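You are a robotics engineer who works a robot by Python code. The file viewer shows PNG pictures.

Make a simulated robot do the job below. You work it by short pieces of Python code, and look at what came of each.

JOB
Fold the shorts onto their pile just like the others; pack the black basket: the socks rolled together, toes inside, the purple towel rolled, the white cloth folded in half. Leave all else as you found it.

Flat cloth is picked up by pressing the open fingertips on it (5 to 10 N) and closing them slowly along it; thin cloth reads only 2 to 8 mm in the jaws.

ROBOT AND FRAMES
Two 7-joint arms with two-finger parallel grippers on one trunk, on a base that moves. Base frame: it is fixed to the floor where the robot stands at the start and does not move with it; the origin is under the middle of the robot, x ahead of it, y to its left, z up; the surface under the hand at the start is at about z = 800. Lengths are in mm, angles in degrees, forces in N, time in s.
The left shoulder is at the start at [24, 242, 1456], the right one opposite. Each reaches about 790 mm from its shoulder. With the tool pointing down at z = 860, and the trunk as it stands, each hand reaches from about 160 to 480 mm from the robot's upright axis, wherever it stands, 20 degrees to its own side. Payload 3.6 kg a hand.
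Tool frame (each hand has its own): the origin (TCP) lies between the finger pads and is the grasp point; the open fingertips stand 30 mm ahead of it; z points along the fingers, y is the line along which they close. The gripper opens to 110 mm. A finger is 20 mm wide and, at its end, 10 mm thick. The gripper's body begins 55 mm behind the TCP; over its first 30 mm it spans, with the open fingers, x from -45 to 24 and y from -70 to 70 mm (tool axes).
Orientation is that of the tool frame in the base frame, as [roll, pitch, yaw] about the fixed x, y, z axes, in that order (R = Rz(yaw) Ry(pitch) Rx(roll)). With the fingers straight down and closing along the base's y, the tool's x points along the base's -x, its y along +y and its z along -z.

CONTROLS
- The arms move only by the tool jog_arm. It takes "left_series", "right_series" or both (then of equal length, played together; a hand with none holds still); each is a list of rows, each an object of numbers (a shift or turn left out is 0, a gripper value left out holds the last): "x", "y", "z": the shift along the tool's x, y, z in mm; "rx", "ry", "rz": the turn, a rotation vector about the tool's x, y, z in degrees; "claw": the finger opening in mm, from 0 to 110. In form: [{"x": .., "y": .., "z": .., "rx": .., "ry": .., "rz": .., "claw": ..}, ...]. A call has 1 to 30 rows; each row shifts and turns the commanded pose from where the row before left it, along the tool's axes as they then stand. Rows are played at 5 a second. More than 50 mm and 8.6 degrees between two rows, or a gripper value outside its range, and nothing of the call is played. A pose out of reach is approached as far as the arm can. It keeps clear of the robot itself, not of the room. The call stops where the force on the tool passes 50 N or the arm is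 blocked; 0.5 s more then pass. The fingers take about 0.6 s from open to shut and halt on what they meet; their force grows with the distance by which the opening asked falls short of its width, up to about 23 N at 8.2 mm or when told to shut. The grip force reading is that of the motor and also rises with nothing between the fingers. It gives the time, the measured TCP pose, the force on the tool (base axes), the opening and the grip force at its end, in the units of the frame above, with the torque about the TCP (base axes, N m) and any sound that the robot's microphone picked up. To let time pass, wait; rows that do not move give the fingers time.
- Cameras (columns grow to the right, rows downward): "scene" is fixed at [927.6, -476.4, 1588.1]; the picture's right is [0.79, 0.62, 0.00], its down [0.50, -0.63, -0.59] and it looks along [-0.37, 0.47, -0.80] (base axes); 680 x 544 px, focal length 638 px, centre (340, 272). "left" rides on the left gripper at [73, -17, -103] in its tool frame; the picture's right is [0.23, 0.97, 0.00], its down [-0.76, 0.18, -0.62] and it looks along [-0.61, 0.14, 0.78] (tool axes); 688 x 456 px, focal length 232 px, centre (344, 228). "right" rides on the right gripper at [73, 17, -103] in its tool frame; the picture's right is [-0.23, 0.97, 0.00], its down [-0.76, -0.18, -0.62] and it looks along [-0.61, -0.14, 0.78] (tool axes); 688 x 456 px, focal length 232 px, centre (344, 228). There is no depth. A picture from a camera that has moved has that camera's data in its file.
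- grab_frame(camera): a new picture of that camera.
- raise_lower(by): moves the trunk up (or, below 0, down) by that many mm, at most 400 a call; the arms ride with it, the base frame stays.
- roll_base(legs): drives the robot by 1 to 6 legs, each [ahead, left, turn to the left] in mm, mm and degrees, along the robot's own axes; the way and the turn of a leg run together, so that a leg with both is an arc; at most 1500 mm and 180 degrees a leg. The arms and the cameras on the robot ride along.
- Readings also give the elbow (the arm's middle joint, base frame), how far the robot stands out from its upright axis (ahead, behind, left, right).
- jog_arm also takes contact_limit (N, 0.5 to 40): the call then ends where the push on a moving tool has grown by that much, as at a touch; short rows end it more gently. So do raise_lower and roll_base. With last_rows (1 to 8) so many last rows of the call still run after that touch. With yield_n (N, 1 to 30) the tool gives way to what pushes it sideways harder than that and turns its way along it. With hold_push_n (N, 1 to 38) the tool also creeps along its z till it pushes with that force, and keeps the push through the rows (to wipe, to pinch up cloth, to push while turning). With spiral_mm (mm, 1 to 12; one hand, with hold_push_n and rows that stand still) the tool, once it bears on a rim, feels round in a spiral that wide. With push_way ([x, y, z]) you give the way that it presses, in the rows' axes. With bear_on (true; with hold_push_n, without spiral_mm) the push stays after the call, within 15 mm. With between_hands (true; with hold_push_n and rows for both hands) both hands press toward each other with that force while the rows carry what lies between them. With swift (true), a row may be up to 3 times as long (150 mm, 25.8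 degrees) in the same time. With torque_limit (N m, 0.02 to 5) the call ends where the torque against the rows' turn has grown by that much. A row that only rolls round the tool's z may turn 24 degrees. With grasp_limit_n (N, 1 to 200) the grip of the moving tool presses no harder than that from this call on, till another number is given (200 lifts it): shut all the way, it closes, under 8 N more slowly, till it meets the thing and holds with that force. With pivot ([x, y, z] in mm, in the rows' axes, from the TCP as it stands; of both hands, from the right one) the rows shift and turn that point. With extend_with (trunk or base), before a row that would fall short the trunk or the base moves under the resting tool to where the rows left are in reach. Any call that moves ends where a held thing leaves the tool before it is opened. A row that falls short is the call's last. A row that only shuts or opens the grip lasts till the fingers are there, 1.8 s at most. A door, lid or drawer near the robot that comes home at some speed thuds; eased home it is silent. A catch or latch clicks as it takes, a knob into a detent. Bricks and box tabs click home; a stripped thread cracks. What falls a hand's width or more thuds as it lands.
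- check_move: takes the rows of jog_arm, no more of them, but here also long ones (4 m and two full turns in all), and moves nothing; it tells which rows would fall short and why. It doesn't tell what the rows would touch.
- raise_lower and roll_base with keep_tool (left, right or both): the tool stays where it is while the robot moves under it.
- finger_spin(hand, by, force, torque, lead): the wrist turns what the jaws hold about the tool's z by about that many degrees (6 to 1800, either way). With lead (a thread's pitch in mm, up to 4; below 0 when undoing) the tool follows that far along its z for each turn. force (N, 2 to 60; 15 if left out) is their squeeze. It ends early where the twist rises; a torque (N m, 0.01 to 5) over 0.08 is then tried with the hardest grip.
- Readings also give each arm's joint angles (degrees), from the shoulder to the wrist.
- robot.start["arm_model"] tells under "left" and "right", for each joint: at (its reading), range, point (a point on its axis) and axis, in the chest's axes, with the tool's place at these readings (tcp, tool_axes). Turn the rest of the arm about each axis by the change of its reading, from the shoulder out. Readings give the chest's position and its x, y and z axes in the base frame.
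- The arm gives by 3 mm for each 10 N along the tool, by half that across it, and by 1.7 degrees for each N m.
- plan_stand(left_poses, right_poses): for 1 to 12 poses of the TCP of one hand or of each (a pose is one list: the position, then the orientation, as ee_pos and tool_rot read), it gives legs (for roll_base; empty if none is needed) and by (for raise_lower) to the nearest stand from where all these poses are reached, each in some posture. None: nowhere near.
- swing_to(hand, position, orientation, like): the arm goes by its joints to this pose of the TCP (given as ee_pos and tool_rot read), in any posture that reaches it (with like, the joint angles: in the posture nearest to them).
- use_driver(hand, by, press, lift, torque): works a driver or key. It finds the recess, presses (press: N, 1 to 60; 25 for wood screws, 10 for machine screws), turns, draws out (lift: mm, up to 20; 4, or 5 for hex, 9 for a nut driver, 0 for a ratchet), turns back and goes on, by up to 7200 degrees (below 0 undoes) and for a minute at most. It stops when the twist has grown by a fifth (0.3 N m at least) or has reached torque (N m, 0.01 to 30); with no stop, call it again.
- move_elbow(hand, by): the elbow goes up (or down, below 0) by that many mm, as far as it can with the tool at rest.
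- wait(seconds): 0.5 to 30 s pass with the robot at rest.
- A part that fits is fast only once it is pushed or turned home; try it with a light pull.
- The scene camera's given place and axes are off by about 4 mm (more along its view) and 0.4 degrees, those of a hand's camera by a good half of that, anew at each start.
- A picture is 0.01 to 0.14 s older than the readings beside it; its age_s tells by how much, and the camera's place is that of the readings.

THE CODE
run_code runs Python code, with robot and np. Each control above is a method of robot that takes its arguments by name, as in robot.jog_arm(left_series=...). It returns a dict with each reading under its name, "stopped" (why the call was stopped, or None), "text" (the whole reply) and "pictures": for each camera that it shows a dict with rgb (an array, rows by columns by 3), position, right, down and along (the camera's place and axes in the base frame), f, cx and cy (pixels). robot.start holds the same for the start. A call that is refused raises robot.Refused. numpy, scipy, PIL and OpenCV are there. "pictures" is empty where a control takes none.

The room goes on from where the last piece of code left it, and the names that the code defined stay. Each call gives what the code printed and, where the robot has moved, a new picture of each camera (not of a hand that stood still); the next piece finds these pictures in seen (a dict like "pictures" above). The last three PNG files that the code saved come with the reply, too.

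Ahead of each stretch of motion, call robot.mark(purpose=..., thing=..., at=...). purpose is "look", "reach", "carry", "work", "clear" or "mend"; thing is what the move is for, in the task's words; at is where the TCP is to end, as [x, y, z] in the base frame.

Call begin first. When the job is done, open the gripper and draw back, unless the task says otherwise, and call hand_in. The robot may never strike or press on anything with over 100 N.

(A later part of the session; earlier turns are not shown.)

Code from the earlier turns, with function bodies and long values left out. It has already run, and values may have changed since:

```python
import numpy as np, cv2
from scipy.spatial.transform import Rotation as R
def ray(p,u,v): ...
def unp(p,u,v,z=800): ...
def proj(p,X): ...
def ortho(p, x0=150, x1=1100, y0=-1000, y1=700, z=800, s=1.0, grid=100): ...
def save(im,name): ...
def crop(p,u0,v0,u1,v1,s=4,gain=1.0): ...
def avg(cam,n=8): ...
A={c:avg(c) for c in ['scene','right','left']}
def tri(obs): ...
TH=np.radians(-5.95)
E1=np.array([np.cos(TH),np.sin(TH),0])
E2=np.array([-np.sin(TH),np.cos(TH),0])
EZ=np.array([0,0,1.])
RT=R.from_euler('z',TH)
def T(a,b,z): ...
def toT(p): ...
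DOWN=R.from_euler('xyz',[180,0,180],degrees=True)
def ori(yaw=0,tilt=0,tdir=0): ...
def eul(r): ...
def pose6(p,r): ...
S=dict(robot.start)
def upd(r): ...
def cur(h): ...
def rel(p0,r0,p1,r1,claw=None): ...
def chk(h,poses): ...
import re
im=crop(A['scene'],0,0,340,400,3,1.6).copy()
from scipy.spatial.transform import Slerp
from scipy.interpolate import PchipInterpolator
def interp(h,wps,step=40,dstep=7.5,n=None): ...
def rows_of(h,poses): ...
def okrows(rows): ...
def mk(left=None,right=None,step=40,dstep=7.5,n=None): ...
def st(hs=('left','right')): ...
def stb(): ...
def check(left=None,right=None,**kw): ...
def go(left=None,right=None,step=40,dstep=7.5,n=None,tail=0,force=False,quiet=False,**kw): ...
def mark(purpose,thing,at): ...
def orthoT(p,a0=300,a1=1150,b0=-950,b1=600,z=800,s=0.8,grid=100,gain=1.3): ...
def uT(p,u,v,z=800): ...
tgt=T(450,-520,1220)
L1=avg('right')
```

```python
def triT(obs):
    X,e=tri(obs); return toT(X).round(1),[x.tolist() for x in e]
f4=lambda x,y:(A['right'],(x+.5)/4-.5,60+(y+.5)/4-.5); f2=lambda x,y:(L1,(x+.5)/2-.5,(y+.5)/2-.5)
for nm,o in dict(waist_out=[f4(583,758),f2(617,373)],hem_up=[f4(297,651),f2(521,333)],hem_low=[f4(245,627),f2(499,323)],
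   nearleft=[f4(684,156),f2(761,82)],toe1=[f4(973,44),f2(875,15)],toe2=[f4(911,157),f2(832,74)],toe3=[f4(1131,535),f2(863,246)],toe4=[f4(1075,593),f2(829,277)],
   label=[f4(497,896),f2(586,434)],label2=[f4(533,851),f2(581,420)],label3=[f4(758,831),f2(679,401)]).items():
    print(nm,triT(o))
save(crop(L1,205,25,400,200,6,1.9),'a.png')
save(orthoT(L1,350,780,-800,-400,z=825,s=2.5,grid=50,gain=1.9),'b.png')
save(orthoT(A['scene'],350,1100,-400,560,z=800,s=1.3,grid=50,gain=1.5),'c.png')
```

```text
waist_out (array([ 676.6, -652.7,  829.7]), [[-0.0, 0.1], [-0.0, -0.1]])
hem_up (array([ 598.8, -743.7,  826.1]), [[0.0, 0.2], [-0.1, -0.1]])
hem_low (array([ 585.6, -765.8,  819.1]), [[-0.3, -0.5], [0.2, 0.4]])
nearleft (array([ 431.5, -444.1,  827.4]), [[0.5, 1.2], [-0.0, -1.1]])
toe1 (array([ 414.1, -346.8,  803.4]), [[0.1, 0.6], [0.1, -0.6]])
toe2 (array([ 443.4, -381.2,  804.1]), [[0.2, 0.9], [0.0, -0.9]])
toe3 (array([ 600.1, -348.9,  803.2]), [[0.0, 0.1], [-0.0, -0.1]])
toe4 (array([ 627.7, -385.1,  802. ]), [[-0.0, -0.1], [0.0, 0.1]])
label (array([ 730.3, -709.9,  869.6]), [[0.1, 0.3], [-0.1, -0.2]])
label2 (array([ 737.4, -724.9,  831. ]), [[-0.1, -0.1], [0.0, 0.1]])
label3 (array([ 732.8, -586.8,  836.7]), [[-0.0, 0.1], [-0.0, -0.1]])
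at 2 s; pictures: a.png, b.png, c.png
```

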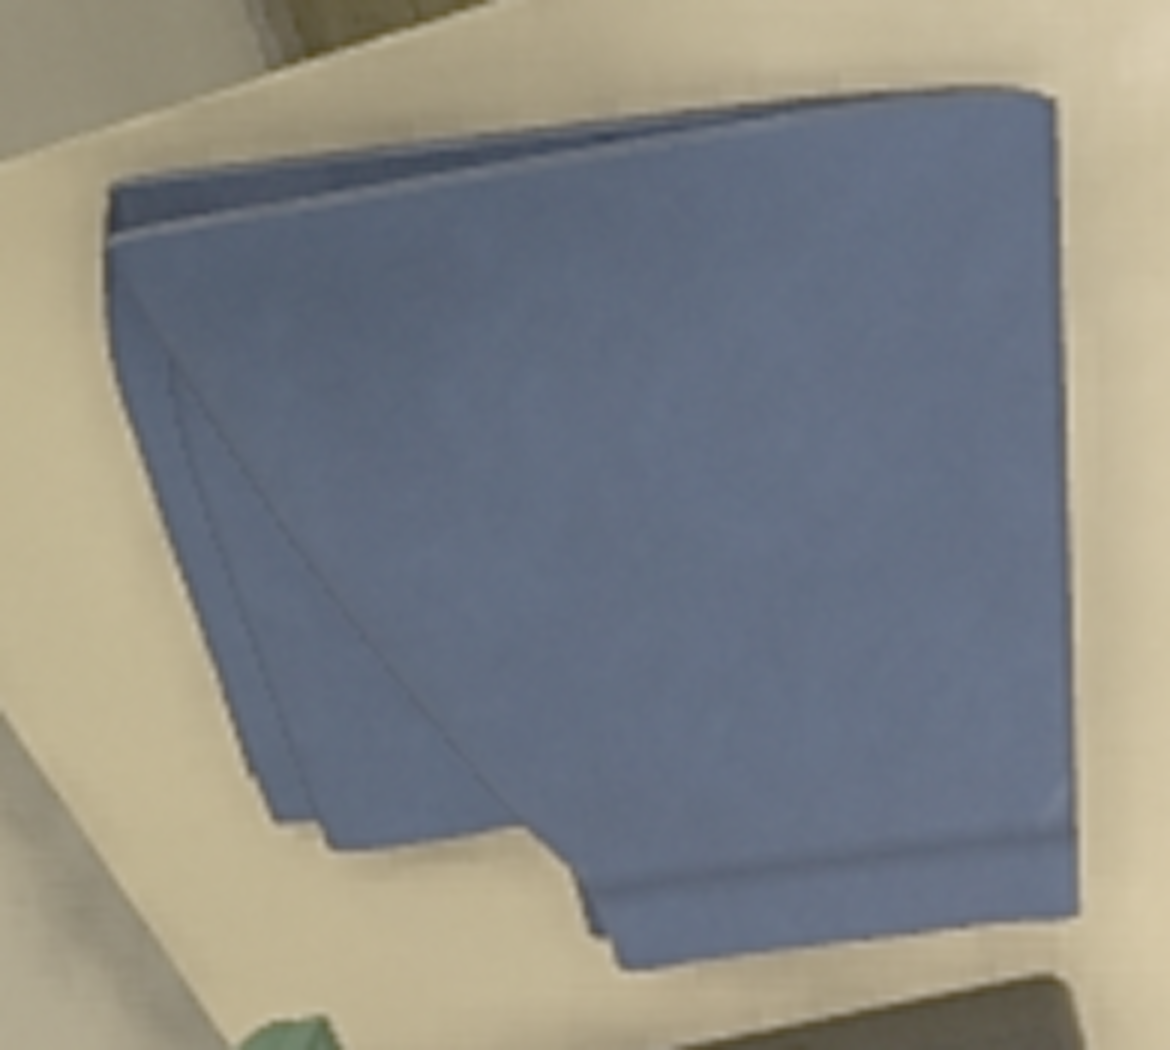

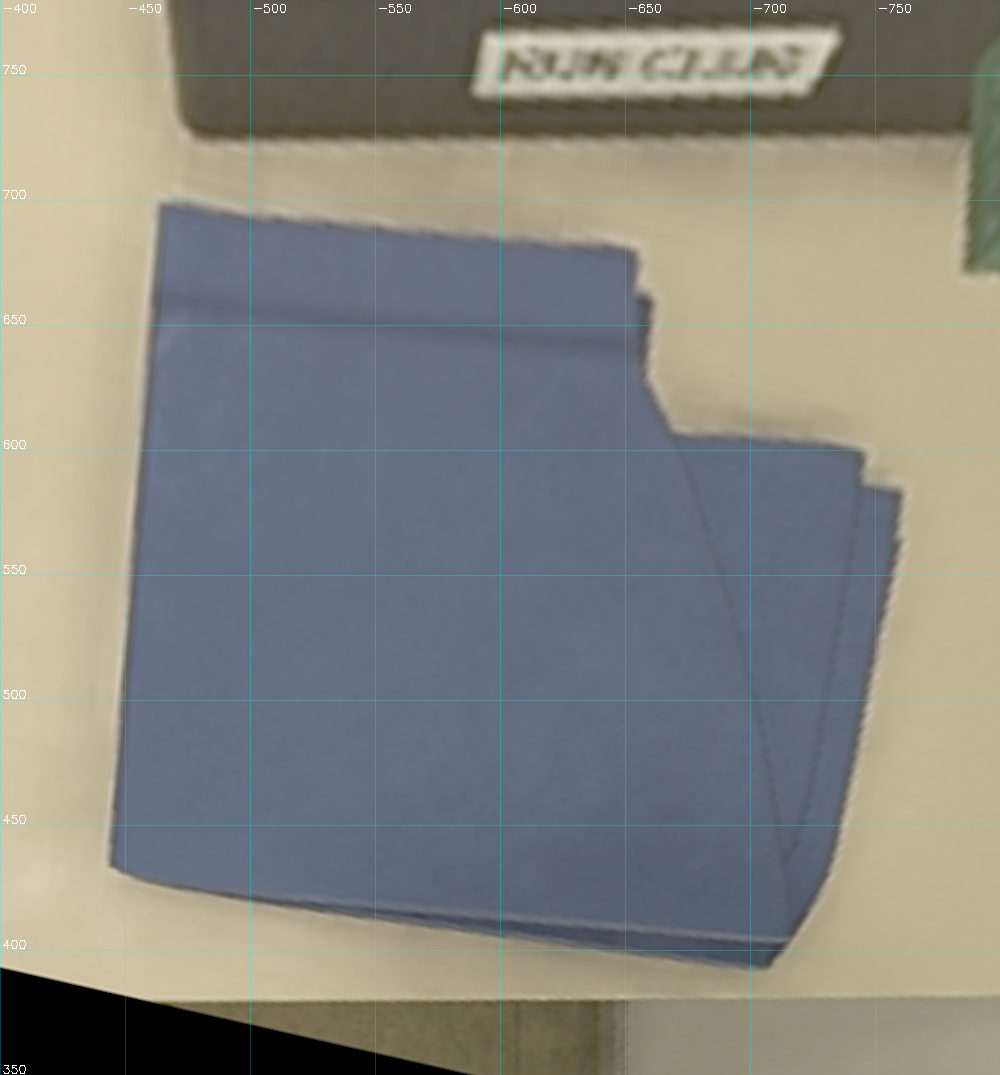

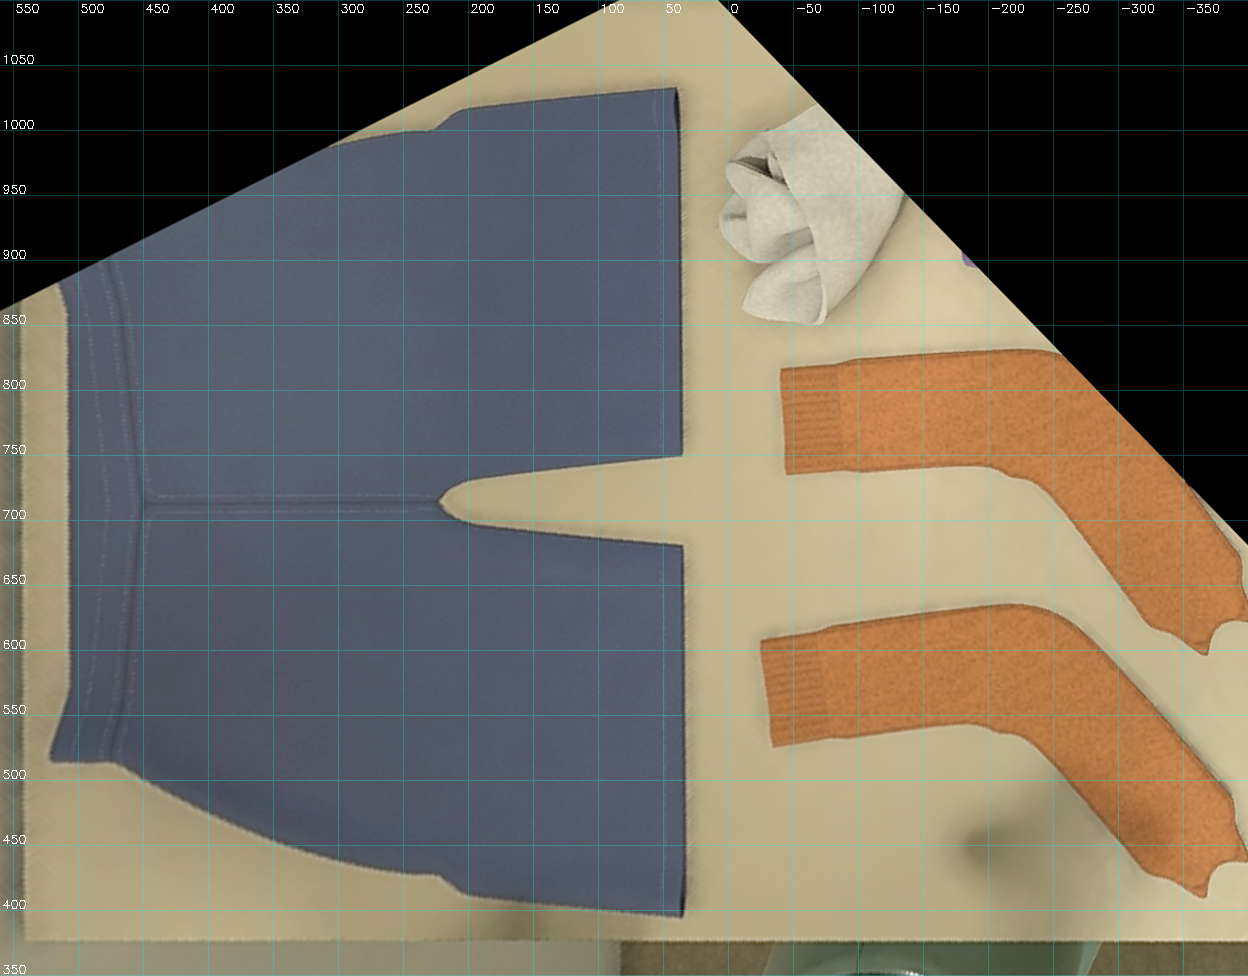

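```python
from scipy.optimize import least_squares
sc=A['scene']
# walls: floor lines
for nm,p,pts in [('scene',sc,[(150,99),(277,193)]),('left',A['left'],[(503,0),(447,103)]),('right',L1,[(236,0),(252,34)]),('right0',A['right'],[(152,0),(166,48)])]:
    print(nm,[uT(p,u,v,0) for u,v in pts])
s2=lambda x,y:((x+.5)/2-.5,(y+.5)/2-.5)
pairs=[(s2(103,757),unp(L1,*s2(875,15),803)),(s2(79,819),unp(L1,*s2(832,74),803)),(s2(259,948),unp(L1,*s2(863,246),803)),(s2(235,1021),unp(L1,*s2(829,277),803)),
 (s2(576,571),unp(L1,*s2(1256,79),803)),(s2(659,626),unp(L1,*s2(1225,171),803)),(s2(773,754),unp(L1,*s2(1137,300),803)),(s2(868,826),unp(L1,*s2(1116,351),803)),
 (s2(790,634),unp(L1,*s2(1243,234),803)),(s2(528,431),unp(A['left'],293,99,803)),(s2(790,634),unp(A['left'],267,248,803)),(s2(897,148),unp(A['left'],599,194,800)),(s2(528,431),unp(A['right'],575,3,803))]
pl,rl=cur('left')
pairs+=[(s2(519,229),pl+rl.apply([0,-60,30])),(s2(631,146),pl+rl.apply([0,60,30]))]
def adj(p,x):
    q=dict(p); r=R.from_rotvec(np.radians(x[3:6])); q['position']=np.array(p['position'])+x[:3]
    for k in('right','down','along'): q[k]=r.apply(p[k])
    return q
def res(x):
    q=adj(sc,x); e=[np.array(proj(q,X)[:2])-uv for uv,X in pairs]
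    return np.concatenate([np.ravel(e)/2,x[:3]/5,x[3:]/0.5])
sol=least_squares(res,np.zeros(6)); XS=sol.x; print(XS.round(2)); print((res(XS)[:-6]*2).reshape(-1,2).round(1).tolist())
def scene(n=6): return adj(avg('scene',n),XS)
SC=adj(sc,XS)
for nm,uv in dict(hem_near_out=s2(528,431),hem_near_in=s2(790,634),hem_far_in=s2(864,692),hem_far_out=s2(1226,967),crotch=s2(980,514),waist_near=s2(1000,220),seam_top=s2(1137,366),tabcorner=s2(897,148)).items(): print(nm,uT(SC,*uv,803))
print('far waist corner, right cam',uT(A['right'],687,278,803))
save(crop(A['left'],380,0,688,300,3,1.7),'a.png')
```

```text
scene [array([-950.5,  545.9,   -0. ]), array([-231.3,  552.2,    0. ])]
left [array([ 15.9, 587.4,   0. ]), array([358.7, 591.7,   0. ])]
right [array([ 291.1, -895.9,    0. ]), array([ 401.1, -885.7,    0. ])]
right0 [array([ 198.5, -881.6,    0. ]), array([ 332.5, -913.9,    0. ])]
[-1.36  8.77  0.04  0.88 -0.44  0.37]
[[0.2, -1.3], [0.8, -1.3], [-0.4, -0.3], [-1.4, 0.2], [2.6, 1.4], [4.2, -2.0], [3.9, 2.3], [0.8, -0.6], [1.8, 1.8], [-1.2, -0.2], [-6.2, -3.3], [-2.8, 1.2], [3.2, -0.2], [-2.2, 0.4], [-2.7, 1.0]]
hem_near_out [395.9  52.5 803. ]
hem_near_in [679.7  57.  803. ]
hem_far_in [749.2  57.7 803. ]
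hem_far_out [1033.8   65.4  803. ]
crotch [710.7 247.  803. ]
waist_near [509.1 551.  803. ]
seam_top [708.7 476.4 803. ]
tabcorner [369.6 568.1 803. ]
far waist corner, right cam [962.4 580.4 803. ]
at 2 s; pictures: a.png
```

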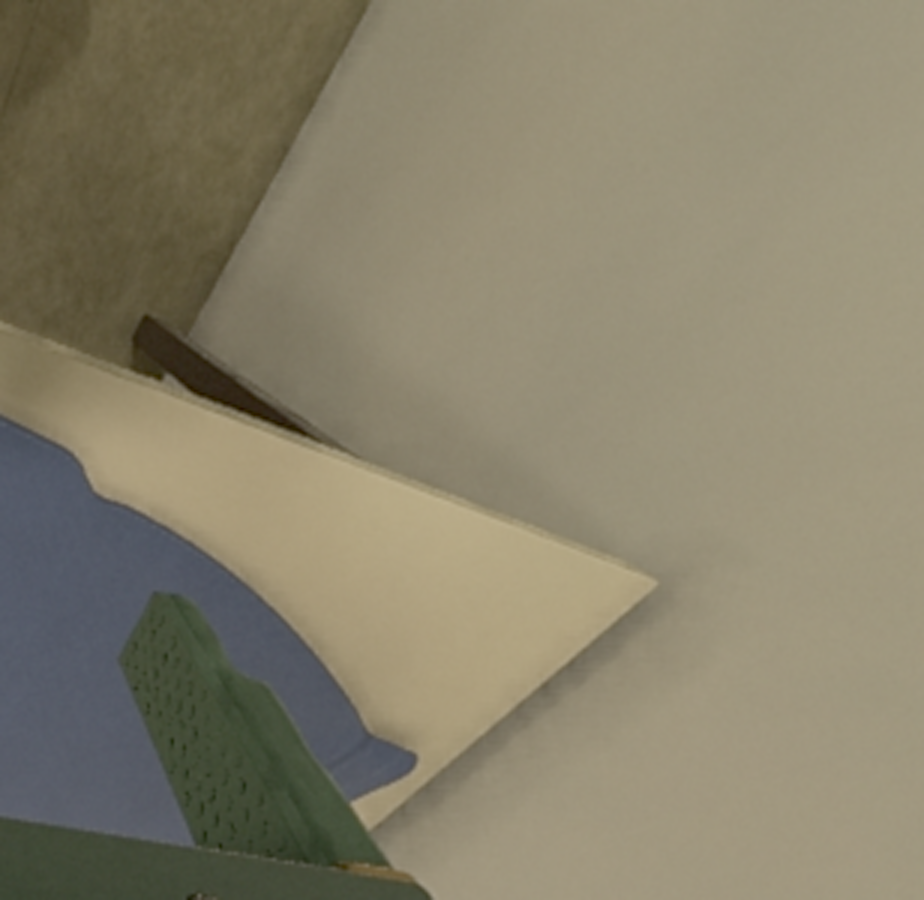

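```python
AM=robot.start['arm_model']
def rotm(ax,t):
    ax=ax/np.linalg.norm(ax); K=np.array([[0,-ax[2],ax[1]],[ax[2],0,-ax[0]],[-ax[1],ax[0],0]]); return np.eye(3)+np.sin(t)*K+(1-np.cos(t))*K@K
MD={h:dict(at=np.array(m['at']),P=np.array(m['point']),A=np.array(m['axis']),tcp=np.array(m['tcp']),ax=np.array(m['tool_axes']).T,rng=np.array(m['range'])) for h,m in AM.items()}
def chest_now(): return np.array(S['chest position']),np.array(S['chest axes']).T
def fk(h,q,ch=None):
    m=MD[h]; c,C=ch or chest_now(); Rm=C.copy(); t=c.copy(); pts=[]; axs=[]
    for i in range(7):
        pts.append(Rm@m['P'][i]+t); axs.append(Rm@m['A'][i])
        Ri=rotm(m['A'][i],np.radians(q[i]-m['at'][i])); t=t+Rm@(m['P'][i]-Ri@m['P'][i]); Rm=Rm@Ri
    return Rm@m['tcp']+t,Rm@m['ax'],np.array(pts),np.array(axs)
for h in('left','right'):
    p,Rm,pts,_=fk(h,S[h+'_joint angles']); print(h,p.round(1),S[h+'_ee_pos'],pts[3].round(),S[h+'_elbow'],np.degrees((R.from_matrix(Rm).inv()*cur(h)[1]).magnitude()))
def ik(h,p,r,q0=None,ch=None,it=60,mid=0.0):
    m=MD[h]; q=np.array(S[h+'_joint angles'] if q0 is None else q0,float); Rt=r.as_matrix(); lo,hi=m['rng'][:,0]+2,m['rng'][:,1]-2
    for k in range(it):
        pp,Rm,pts,axs=fk(h,q,ch); e=np.concatenate([(p-pp),200*R.from_matrix(Rt@Rm.T).as_rotvec()])
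        if np.linalg.norm(e)<0.2: break
        J=np.vstack([np.cross(axs,pp-pts).T,200*axs.T]); w=np.ones(7)
        for _ in range(3):
            Jw=J*w; dq=w*(Jw.T@np.linalg.solve(Jw@Jw.T+100*np.eye(6),e)); bad=((q<=lo+.01)&(dq<0))|((q>=hi-.01)&(dq>0))
            if not bad.any(): break
            w[bad]=0
        dq=np.degrees(dq); dq*=min(1,15/max(1e-9,abs(dq).max())); q=np.clip(q+dq,lo,hi)
    pp,Rm,pts,axs=fk(h,q,ch); err=np.linalg.norm(p-pp)+200*R.from_matrix(Rt@Rm.T).magnitude()
    return q,err,pts
# probe the lowest trunk: how far out is a pose straight ahead of the shoulder reached
for x in (760,770,780,790):
    for z in (830,):
        t=chk('right',[(np.array([x,-242.,z]),DOWN)]); print(x,t[t.find('degrees;'):][:110])
for b in (0,):
  for nm,L,Rr in [('v',[pose6(T(895,495,830),ori(90))],[pose6(T(1020,85,830),ori(-90))]),('v2',[pose6(T(895,495,830),ori(90))],[pose6(T(1020,85,830),ori(90))]),('r',None,[pose6(T(1020,85,830),ori(90))]),('r',None,[pose6(T(1020,85,830),ori(-90))])]:
    kw=dict(right_poses=Rr); 
    if L: kw['left_poses']=L
    print(nm,robot.plan_stand(**kw)['text'])
```

```text
left [ 401.6   78.3 1037.4] [402.2, 78.4, 1037.5] [ 146.  198. 1171.] [146.0, 198.0, 1170.9] 0.0986228217657874
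right [ 393.4 -563.2 1220.7] [393.7, -563.5, 1220.2] [ 301. -295. 1320.] [301.0, -295.0, 1320.0] 0.054824743752589035
760 degrees; the last pose is in reach with the trunk moved by -500.0 mm; with extend_with the robot looks for a p
770 degrees; the last pose is in reach with the trunk moved by -550.0 mm; with extend_with the robot looks for a p
780 degrees; the last pose is in reach with the trunk moved by -550.0 mm; with extend_with the robot looks for a p
790 degrees; no clear posture reaches the last pose from here; it does with the base 200.0 mm ahead and 0.0 to the
v legs: None
by: None
v2 legs: None
by: None
r legs: [[300.0, 225.0, 0.0], [0.0, 0.0, 30.0]]
by: -300.0
r legs: [[300.0, 225.0, 0.0], [0.0, 0.0, 30.0]]
by: -300.0
at 2 s; pictures: scene
```

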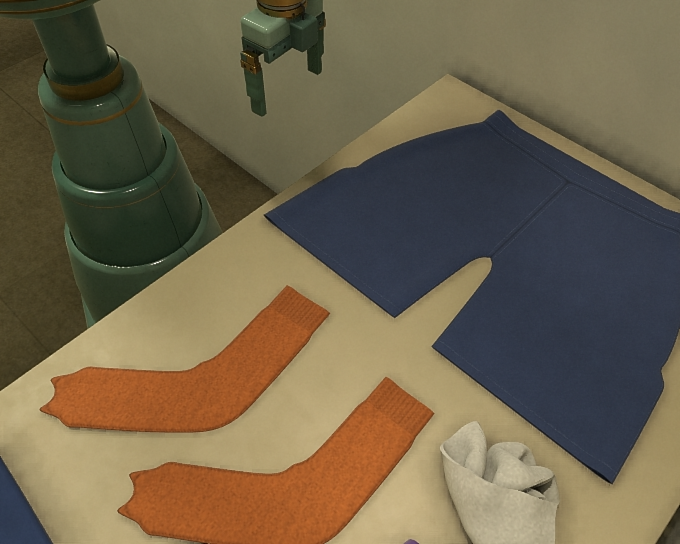

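```python
Lw=[(T(530,300,1020),ori(80),60)]; Rw=[(T(600,-130,1050),ori(35,35,35),60)]
print(check(Lw,Rw))
mark('reach','the shorts (far leg)',Lw[0][0])
r=go(Lw,Rw)
r=upd(robot.raise_lower(by=-350,keep_tool='both')); print(r['stopped']); st(); stb()
```

```text
every row is in reach
["left joints allow a turn about the tool's z of: [290.0, -70.0]", "right joints allow a turn about the tool's z of: [0.0, -280.0]"]
left T [ 529.5  299.7 1020.8] z [-0. -0. -1.] y [-0.98  0.18  0.  ] w 60.0 g 0.0 F [-0.2 -0.3  0.1] q [48, 2, -6, 37, 38, -102, 108] elb [ 247.  277. 1267.]
right T [ 601.4 -129.9 1050.3] z [ 0.47  0.33 -0.82] y [-0.57  0.82 -0.  ] w 60.0 g 0.2 F [0.1 0.5 0.4] q [33, -15, 25, 69, 156, 83, 107] elb [ 225. -149. 1212.]
None
left T [ 529.9  299.8 1020.5] z [-0. -0. -1.] y [-0.98  0.18 -0.  ] w 60.0 g 0.2 F [-0.2 -0.  -0.1] q [48, 2, -6, 40, 39, -105, 109] elb [ 245.  278. 1255.]
right T [ 601.5 -130.7 1050.3] z [ 0.47  0.32 -0.82] y [-0.57  0.82 -0.  ] w 60.0 g 0.1 F [0.  0.9 0.3] q [33, -16, 25, 71, 156, 85, 106] elb [ 226. -148. 1205.]
base [-3.5  0.5  0. ] hd 6.0 chest [5.000e+00 1.000e+00 1.448e+03] bow 0.8 trunk [-561.0, 202.0] out [620.0, 270.0, 300.0, 310.0] t 6.3
at 6 s; pictures: scene, right, left
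```

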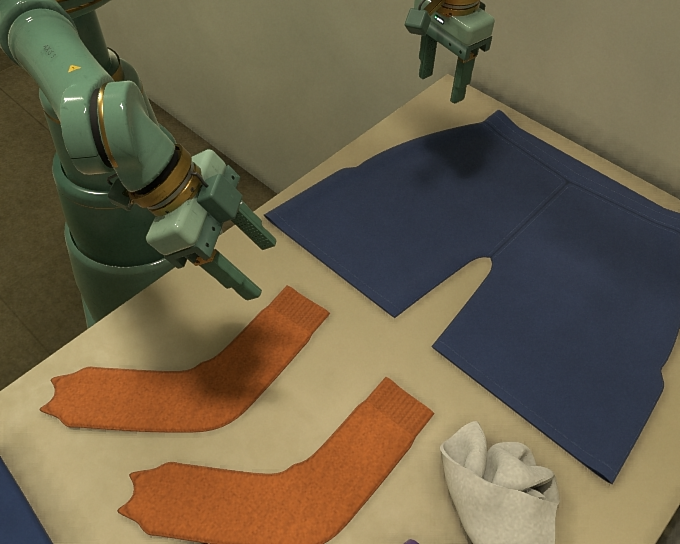

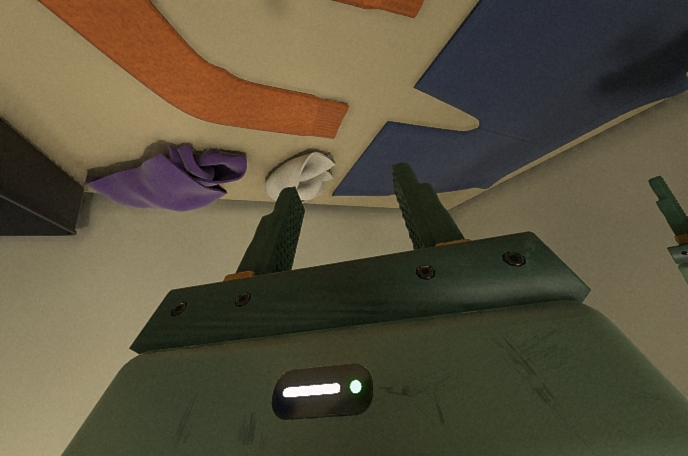

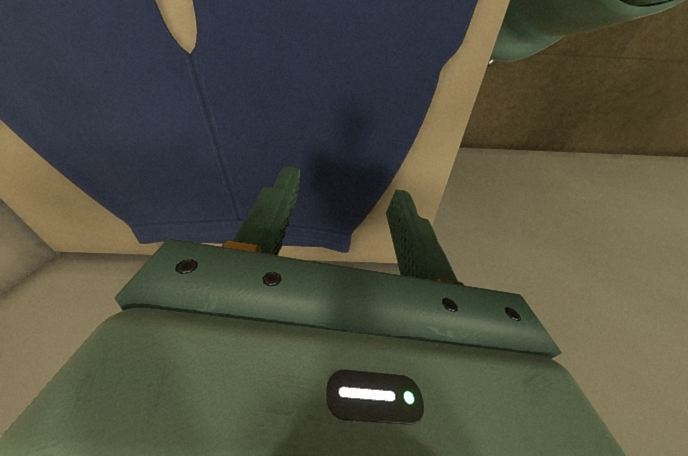

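```python
print(r['text'])
Lp=avg('left'); Rp=avg('right')
save(orthoT(Lp,350,1150,150,650,z=803,s=1.4,grid=50,gain=1.7),'a.png')
save(orthoT(Rp,600,1200,-550,400,z=803,s=1.4,grid=50,gain=1.5),'b.png')
print([uT(Lp,u,v,0) for u,v in [(470,148),(680,155)]])
```

```text
clock: 6.3
left_ee_pos: [558.1, 243.3, 1020.5]
left_tool_rot: [-180.0, -0.2, -106.2]
left_wrist_force: [-0.2, 0.0, -0.1]
left_moment: [-0.01, -0.02, 0.0]
left_width: 60.0
left_grip_force: 0.2
left_joint angles: [47.5, 2.2, -5.6, 40.3, 38.9, -105.2, 109.0]
left_elbow: [272.0, 250.8, 1254.9]
right_ee_pos: [584.7, -192.3, 1050.3]
right_tool_rot: [-179.9, 35.0, -151.3]
right_wrist_force: [0.1, 0.9, 0.3]
right_moment: [-0.12, 0.04, -0.06]
right_width: 60.0
right_grip_force: 0.1
right_joint angles: [32.9, -15.5, 25.0, 70.8, 155.6, 84.8, 106.4]
right_elbow: [209.1, -170.2, 1205.1]
right hand out of reach, approached as far as the arm can: row 1
trunk travel left (down, up): [-561.0, 202.0]
robot x, y, heading: [-3.4, 0.9, -0.0]
stands out: [620.0, 270.0, 300.0, 310.0]
chest position: [5.4, 0.2, 1447.8]
chest axes: [[0.9999, 0.0, -0.0131], [0.0, 1.0, 0.0], [0.0131, 0.0, 0.9999]]
[array([-98.7, 586.4,   0. ]), array([-1153.3,   568.3,     0. ])]
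at 6 s; pictures: a.png, b.png
```

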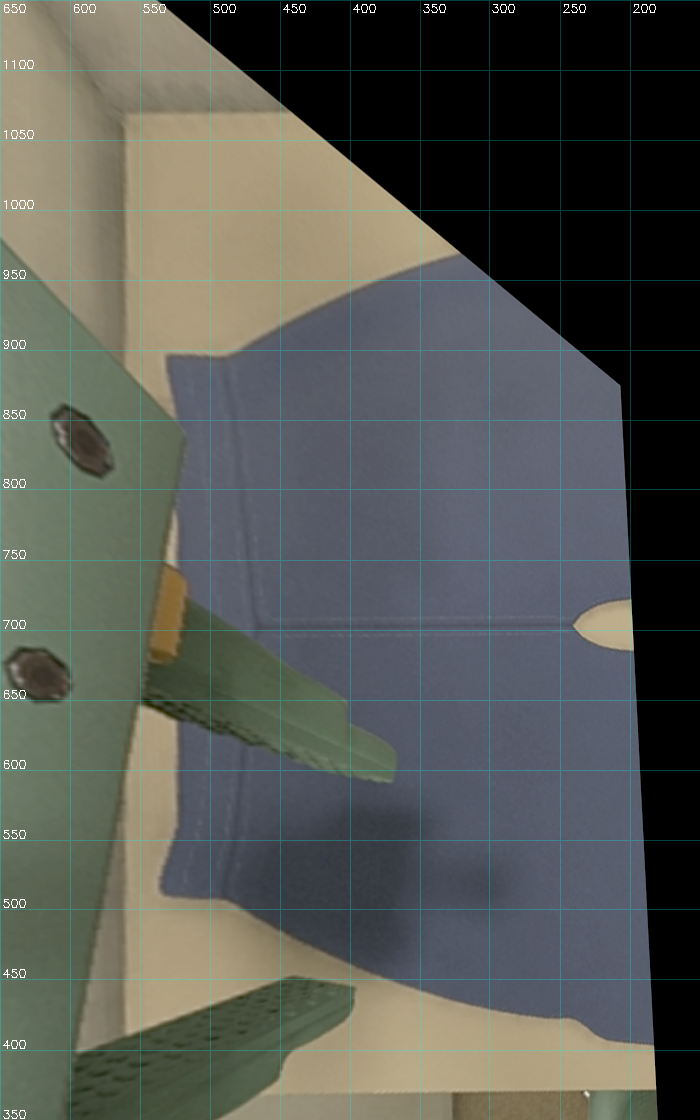

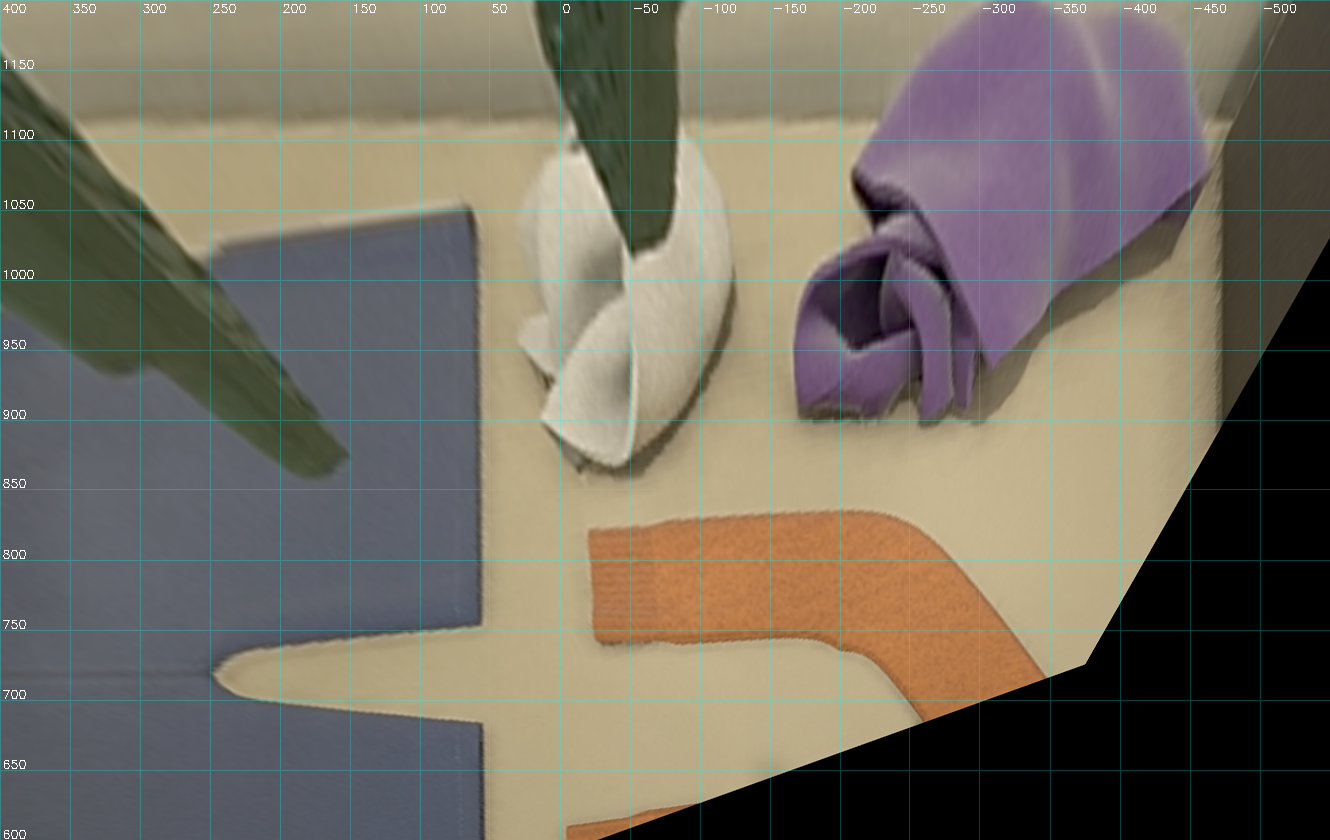

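```python
def selfmotion(h,p,r,q0,ch=None,n=40,d=4):
    out=[]
    for sg in(-1,1):
        q,err,pts=ik(h,p,r,q0,ch); prev=None; o=[]
        if err>1: return []
        for k in range(n):
            pp,Rm,pts,axs=fk(h,q,ch); J=np.vstack([np.cross(axs,pp-pts).T,200*axs.T]); nv=np.linalg.svd(J)[2][-1]
            if prev is None: nv=nv*np.sign(nv[2])*sg
            elif nv@prev<0: nv=-nv
            prev=nv; q2,err,pts=ik(h,p,r,q+d*nv,ch)
            if err>1 or np.abs(q2-q).max()<0.3: break
            q=q2; o.append((q,pts))
        out=o[::-1] if sg<0 else out+o
    return out
p,rr=cur('right')
for q,pts in selfmotion('right',p,rr,S['right_joint angles'],d=12): print(q.round(),toT(pts[3]).round())
```

```text
[ 31. -10.  16.  71. 162.  84. 113.] [ 223. -173. 1195.]
[ 31. -11.  17.  71. 161.  84. 112.] [ 223. -169. 1196.]
[ 35. -20.  33.  71. 151.  84. 101.] [ 230. -128. 1216.]
[ 36. -21.  35.  71. 149.  84.  99.] [ 231. -123. 1219.]
[ 36. -21.  35.  71. 149.  84. 100.] [ 231. -123. 1219.]
at 6 s; pictures: none, as the robot has not moved
```

```python
def branches(h,p,r,ch=None,base=None,N=40):
    rs=np.random.RandomState(0); out=[]
    for k in range(N):
        q0=np.array(S[h+'_joint angles'] if base is None else base,float); q0[4:]=rs.uniform(-160,160,3)
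        for _ in range(3):
            q,err,pts=ik(h,p,r,q0,ch); q0=q.copy(); q0[:4]=np.array(S[h+'_joint angles'] if base is None else base)[:4]
        if err<1 and not any(np.abs(q-o[0])[4:].max()<40 for o in out): out.append((q,pts))
    return out
for yaw in (35,145,215,325):
    print('yaw',yaw)
    for q,pts in branches('right',T(620,-150,1050),ori(yaw,35,35),base=[35,10,-10,65,0,0,0]): print('  ',q.round(),toT(pts[3]).round())
```

```text
yaw 35
   [ 36.  16. -22.  64.  56. -71.  -0.] [ 252. -291. 1215.]
   [ 35.  -9.  21.  64. 162.  83. 109.] [ 243. -178. 1209.]
   [  79.   30. -121.   64.  -99.   21. -170.] [ 337. -342. 1377.]
   [  36.   17.  -24.   64. -162.   70.  142.] [ 253. -295. 1217.]
yaw 145
   [ 35.  -9.  21.  64. 162.  83.  -1.] [ 243. -178. 1209.]
   [  42.   25.  -43.   64. -148.   61.   44.] [ 268. -329. 1243.]
   [ 84. -21. 133.  64. -44. -52. 160.] [ 334. -116. 1395.]
   [  35.   12.  -16.   64.   52.  -73. -113.] [ 249. -276. 1209.]
yaw 215
   [ 35.  -9.  21.  64. 162.  83. -71.] [ 243. -178. 1209.]
   [ 33.   3.  -0.  64.  44. -79. 169.] [ 242. -235. 1201.]
   [  36.   17.  -24.   64. -162.   70.  -38.] [ 253. -295. 1217.]
   [  45.   28.  -51.   64.   68.  -57. -170.] [ 276. -340. 1257.]
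yaw 325
   [ 34.   9. -10.  64.  49. -76.  64.] [ 245. -261. 1204.]
   [  51.   31.  -65.   64. -134.   50. -123.] [ 288. -352. 1280.]
   [ 39. -16.  35.  64. 152.  83. 170.] [ 249. -146. 1224.]
at 6 s; pictures: none, as the robot has not moved
```

```python
def swing(h,p,r,like=None):
    kw=dict(hand=h,position=[float(x) for x in p],orientation=eul(r))
    if like is not None: kw['like']=[float(x) for x in like]
    res=upd(robot.swing_to(**kw)); ex(res); st([h]); return res
def ex(r):
    extra=[l for l in r['text'].split('\n') if not re.match(r'(left_|right_|clock|trunk travel|robot x|stands out|chest |left joints allow|right joints allow)',l)]
    if extra or r['stopped']: print(r['stopped'],extra)
def trunk(by,**kw):
    r=upd(robot.raise_lower(by=float(by),**kw)); ex(r); st(); stb(); return r
mark('reach','the shorts (far leg)',T(650,-150,1040))
swing('right',T(650,-150,1040),ori(35,35,35),[38,16,-22,58,56,-68,0])
r=trunk(-340,keep_tool='both')
```

```text
right T [ 650.6 -149.7 1039.9] z [ 0.47  0.33 -0.82] y [-0.57  0.82  0.  ] w 60.0 g 0.0 F [0.3 1.4 0.5] q [43, 13, -24, 49, 56, -64, -8] elb [ 281. -271. 1239.]
None ['left hand out of reach, approached as far as the arm can: row 1']
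left T [ 530.7  299.1 1020.5] z [-0. -0. -1.] y [-0.98  0.18 -0.  ] w 60.0 g 0.2 F [-0.2  0.2  0. ] q [52, -10, 16, 72, 48, -158, 130] elb [ 270.  222. 1108.]
right T [ 650.4 -149.5 1041. ] z [ 0.47  0.33 -0.82] y [-0.57  0.82  0.  ] w 60.0 g 0.0 F [-0.3  0.8  0.4] q [48, 18, -20, 79, 67, -97, 18] elb [ 304. -301. 1097.]
base [-3.5  0.5  0. ] hd 6.0 chest [  25.    2. 1295.] bow 3.9 trunk [-408.0, 355.0] out [670.0, 270.0, 300.0, 400.0] t 13.2
at 13 s; pictures: scene, right
```

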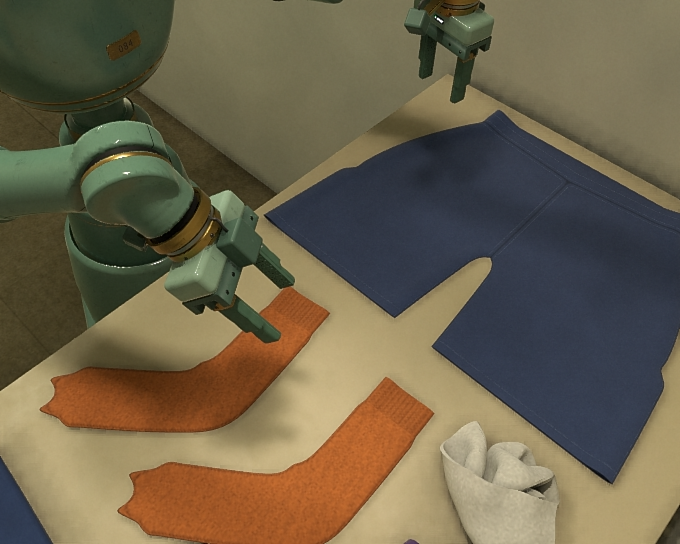

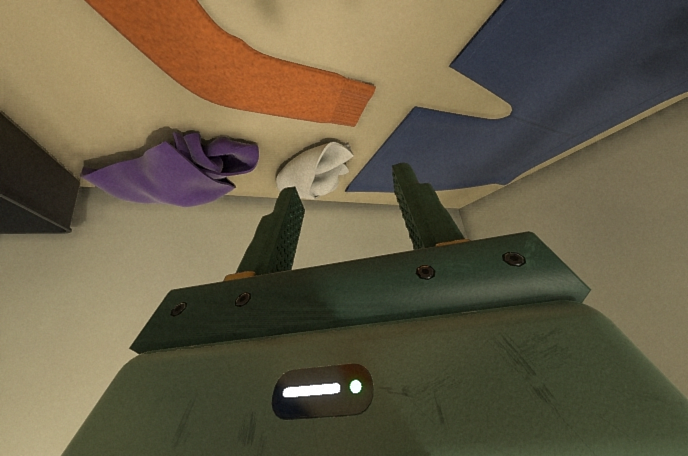

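```python
SC=scene()
def circ(im,p,c,r,col,s,u0=0,v0=0,lab=None):
    t=np.linspace(0,2*np.pi,100); u,v,_=proj(p,np.stack([c[0]+r*np.cos(t),c[1]+r*np.sin(t),c[2]+0*t],-1))
    cv2.polylines(im,[np.stack([(u-u0+.5)*s,(v-v0+.5)*s],-1).astype('i4')],False,col,1)
    if lab: cv2.putText(im,lab,(int((u[5]-u0)*s),int((v[5]-v0)*s)),0,0.5,col,1)
im=crop(SC,0,0,260,330,4,1.8).copy()
for z,rr_,x in [(1000,125,5),(950,120,3),(900,60,0),(850,65,0),(800,95,-3),(700,125,-3),(530,160,-3)]: circ(im,SC,(x,1,z),rr_,(255,255,0),4,lab=f'{z}/{rr_}')
save(im,'a.png')
im=crop(adj(L0:=sc,XS),0,0,260,330,4,1.8)
for nm,L,Rr in [('lean',[pose6(T(885,490,830),ori(90))],[pose6(T(1005,85,826),ori(35,35,35))]),
                ('lean',[pose6(T(885,490,830),ori(90)),pose6(T(885,490,900),ori(90))],[pose6(T(1005,85,826),ori(35,40,35)),pose6(T(1005,85,900),ori(35,40,35))])]:
    print(nm,robot.plan_stand(left_poses=L,right_poses=Rr)['text'])
```

```text
lean legs: None
by: None
lean legs: None
by: None
at 13 s; pictures: scene, a.png
```

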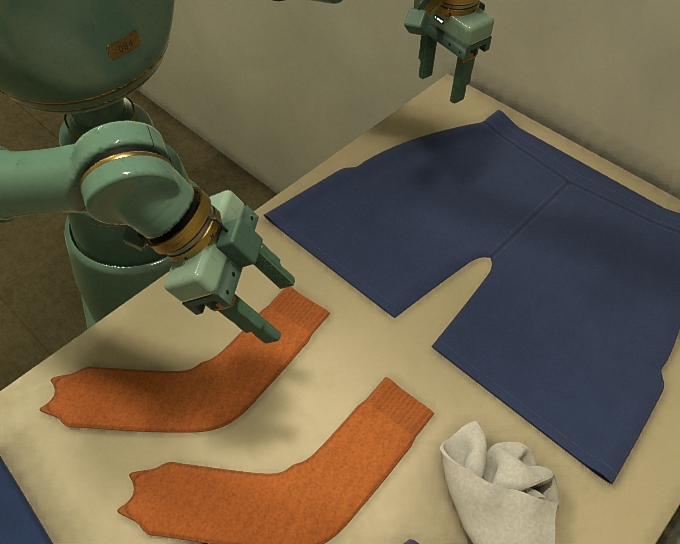

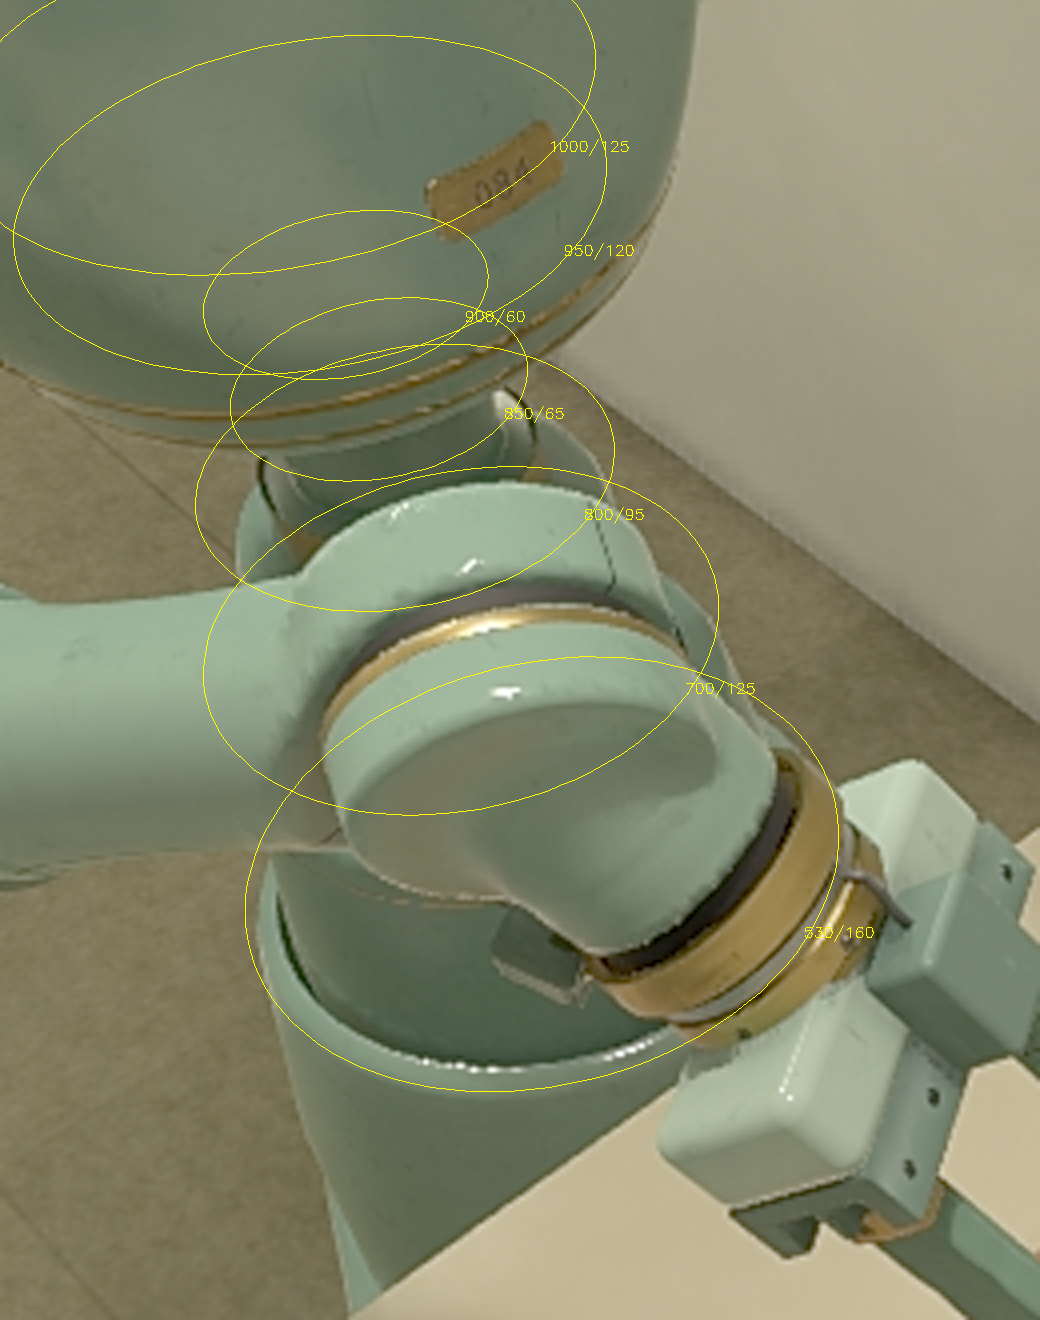

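```python
def baseT():
    b=S['robot x, y, heading']; t=toT([b[0],b[1],0]); return t[0],t[1],b[2]-np.degrees(TH)
def drive(a,b,hd=None,**kw):
    """one leg to table position a,b and table heading hd (arc if it turns)"""
    a0,b0,h0=baseT(); hd=h0 if hd is None else hd; dh=np.radians(hd-h0); c,s=np.cos(np.radians(h0)),np.sin(np.radians(h0))
    d=np.array([c*(a-a0)+s*(b-b0),-s*(a-a0)+c*(b-b0)])
    if abs(dh)>1e-3:
        M=np.array([[np.sin(dh),-(1-np.cos(dh))],[1-np.cos(dh),np.sin(dh)]])/dh; d=np.linalg.solve(M,d)
    r=upd(robot.roll_base(legs=[[float(d[0]),float(d[1]),float(hd-h0)]],**kw)); ex(r); st(); stb(); return r
mark('reach','the shorts (near hem corner and near waist corner)',T(437,76,880))
drive(35,160)
r=go(left=[(T(545,497,885),ori(90),60)],right=[(T(437,76,885),ori(90),60)])
Lp=avg('left'); Rp=avg('right')
save(orthoT(Lp,400,680,380,620,z=803,s=3,grid=20,gain=1.7),'a.png')
save(orthoT(Rp,320,600,-20,240,z=803,s=3,grid=20,gain=1.7),'b.png')
```

```text
left T [ 568.5  458.9 1019.6] z [-0.  0. -1.] y [-0.99  0.17  0.  ] w 60.0 g 0.1 F [-0.5  0.2  0. ] q [52, -10, 16, 72, 48, -158, 130] elb [ 308.  381. 1107.]
right T [ 689.    10.2 1040. ] z [ 0.47  0.33 -0.82] y [-0.57  0.82  0.  ] w 60.0 g 0.1 F [0.3 0.8 0.1] q [48, 18, -20, 79, 67, -97, 18] elb [ 343. -142. 1097.]
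base [ 41.3 154.3   0. ] hd 5.9 chest [  64.  162. 1295.] bow 4.0 trunk [-408.0, 355.0] out [670.0, 320.0, 300.0, 400.0] t 15.0
["left joints allow a turn about the tool's z of: [310.0, -90.0]", "right joints allow a turn about the tool's z of: [180.0, -180.0]"]
left T [544.1 497.  885.4] z [-0. -0. -1.] y [-1.    0.01  0.  ] w 60.0 g 0.0 F [-0.5  0.  -0.1] q [40, 3, 4, 64, 43, -124, 122] elb [ 261.  442. 1058.]
right T [436.4  75.5 885.2] z [ 0.01  0.   -1.  ] y [-1.    0.   -0.01] w 60.0 g 0.0 F [0.2 0.  0.2] q [30, 21, -48, 102, 80, -129, 13] elb [ 265. -155. 1034.]
at 18 s; pictures: scene, right, left, a.png, b.png
```

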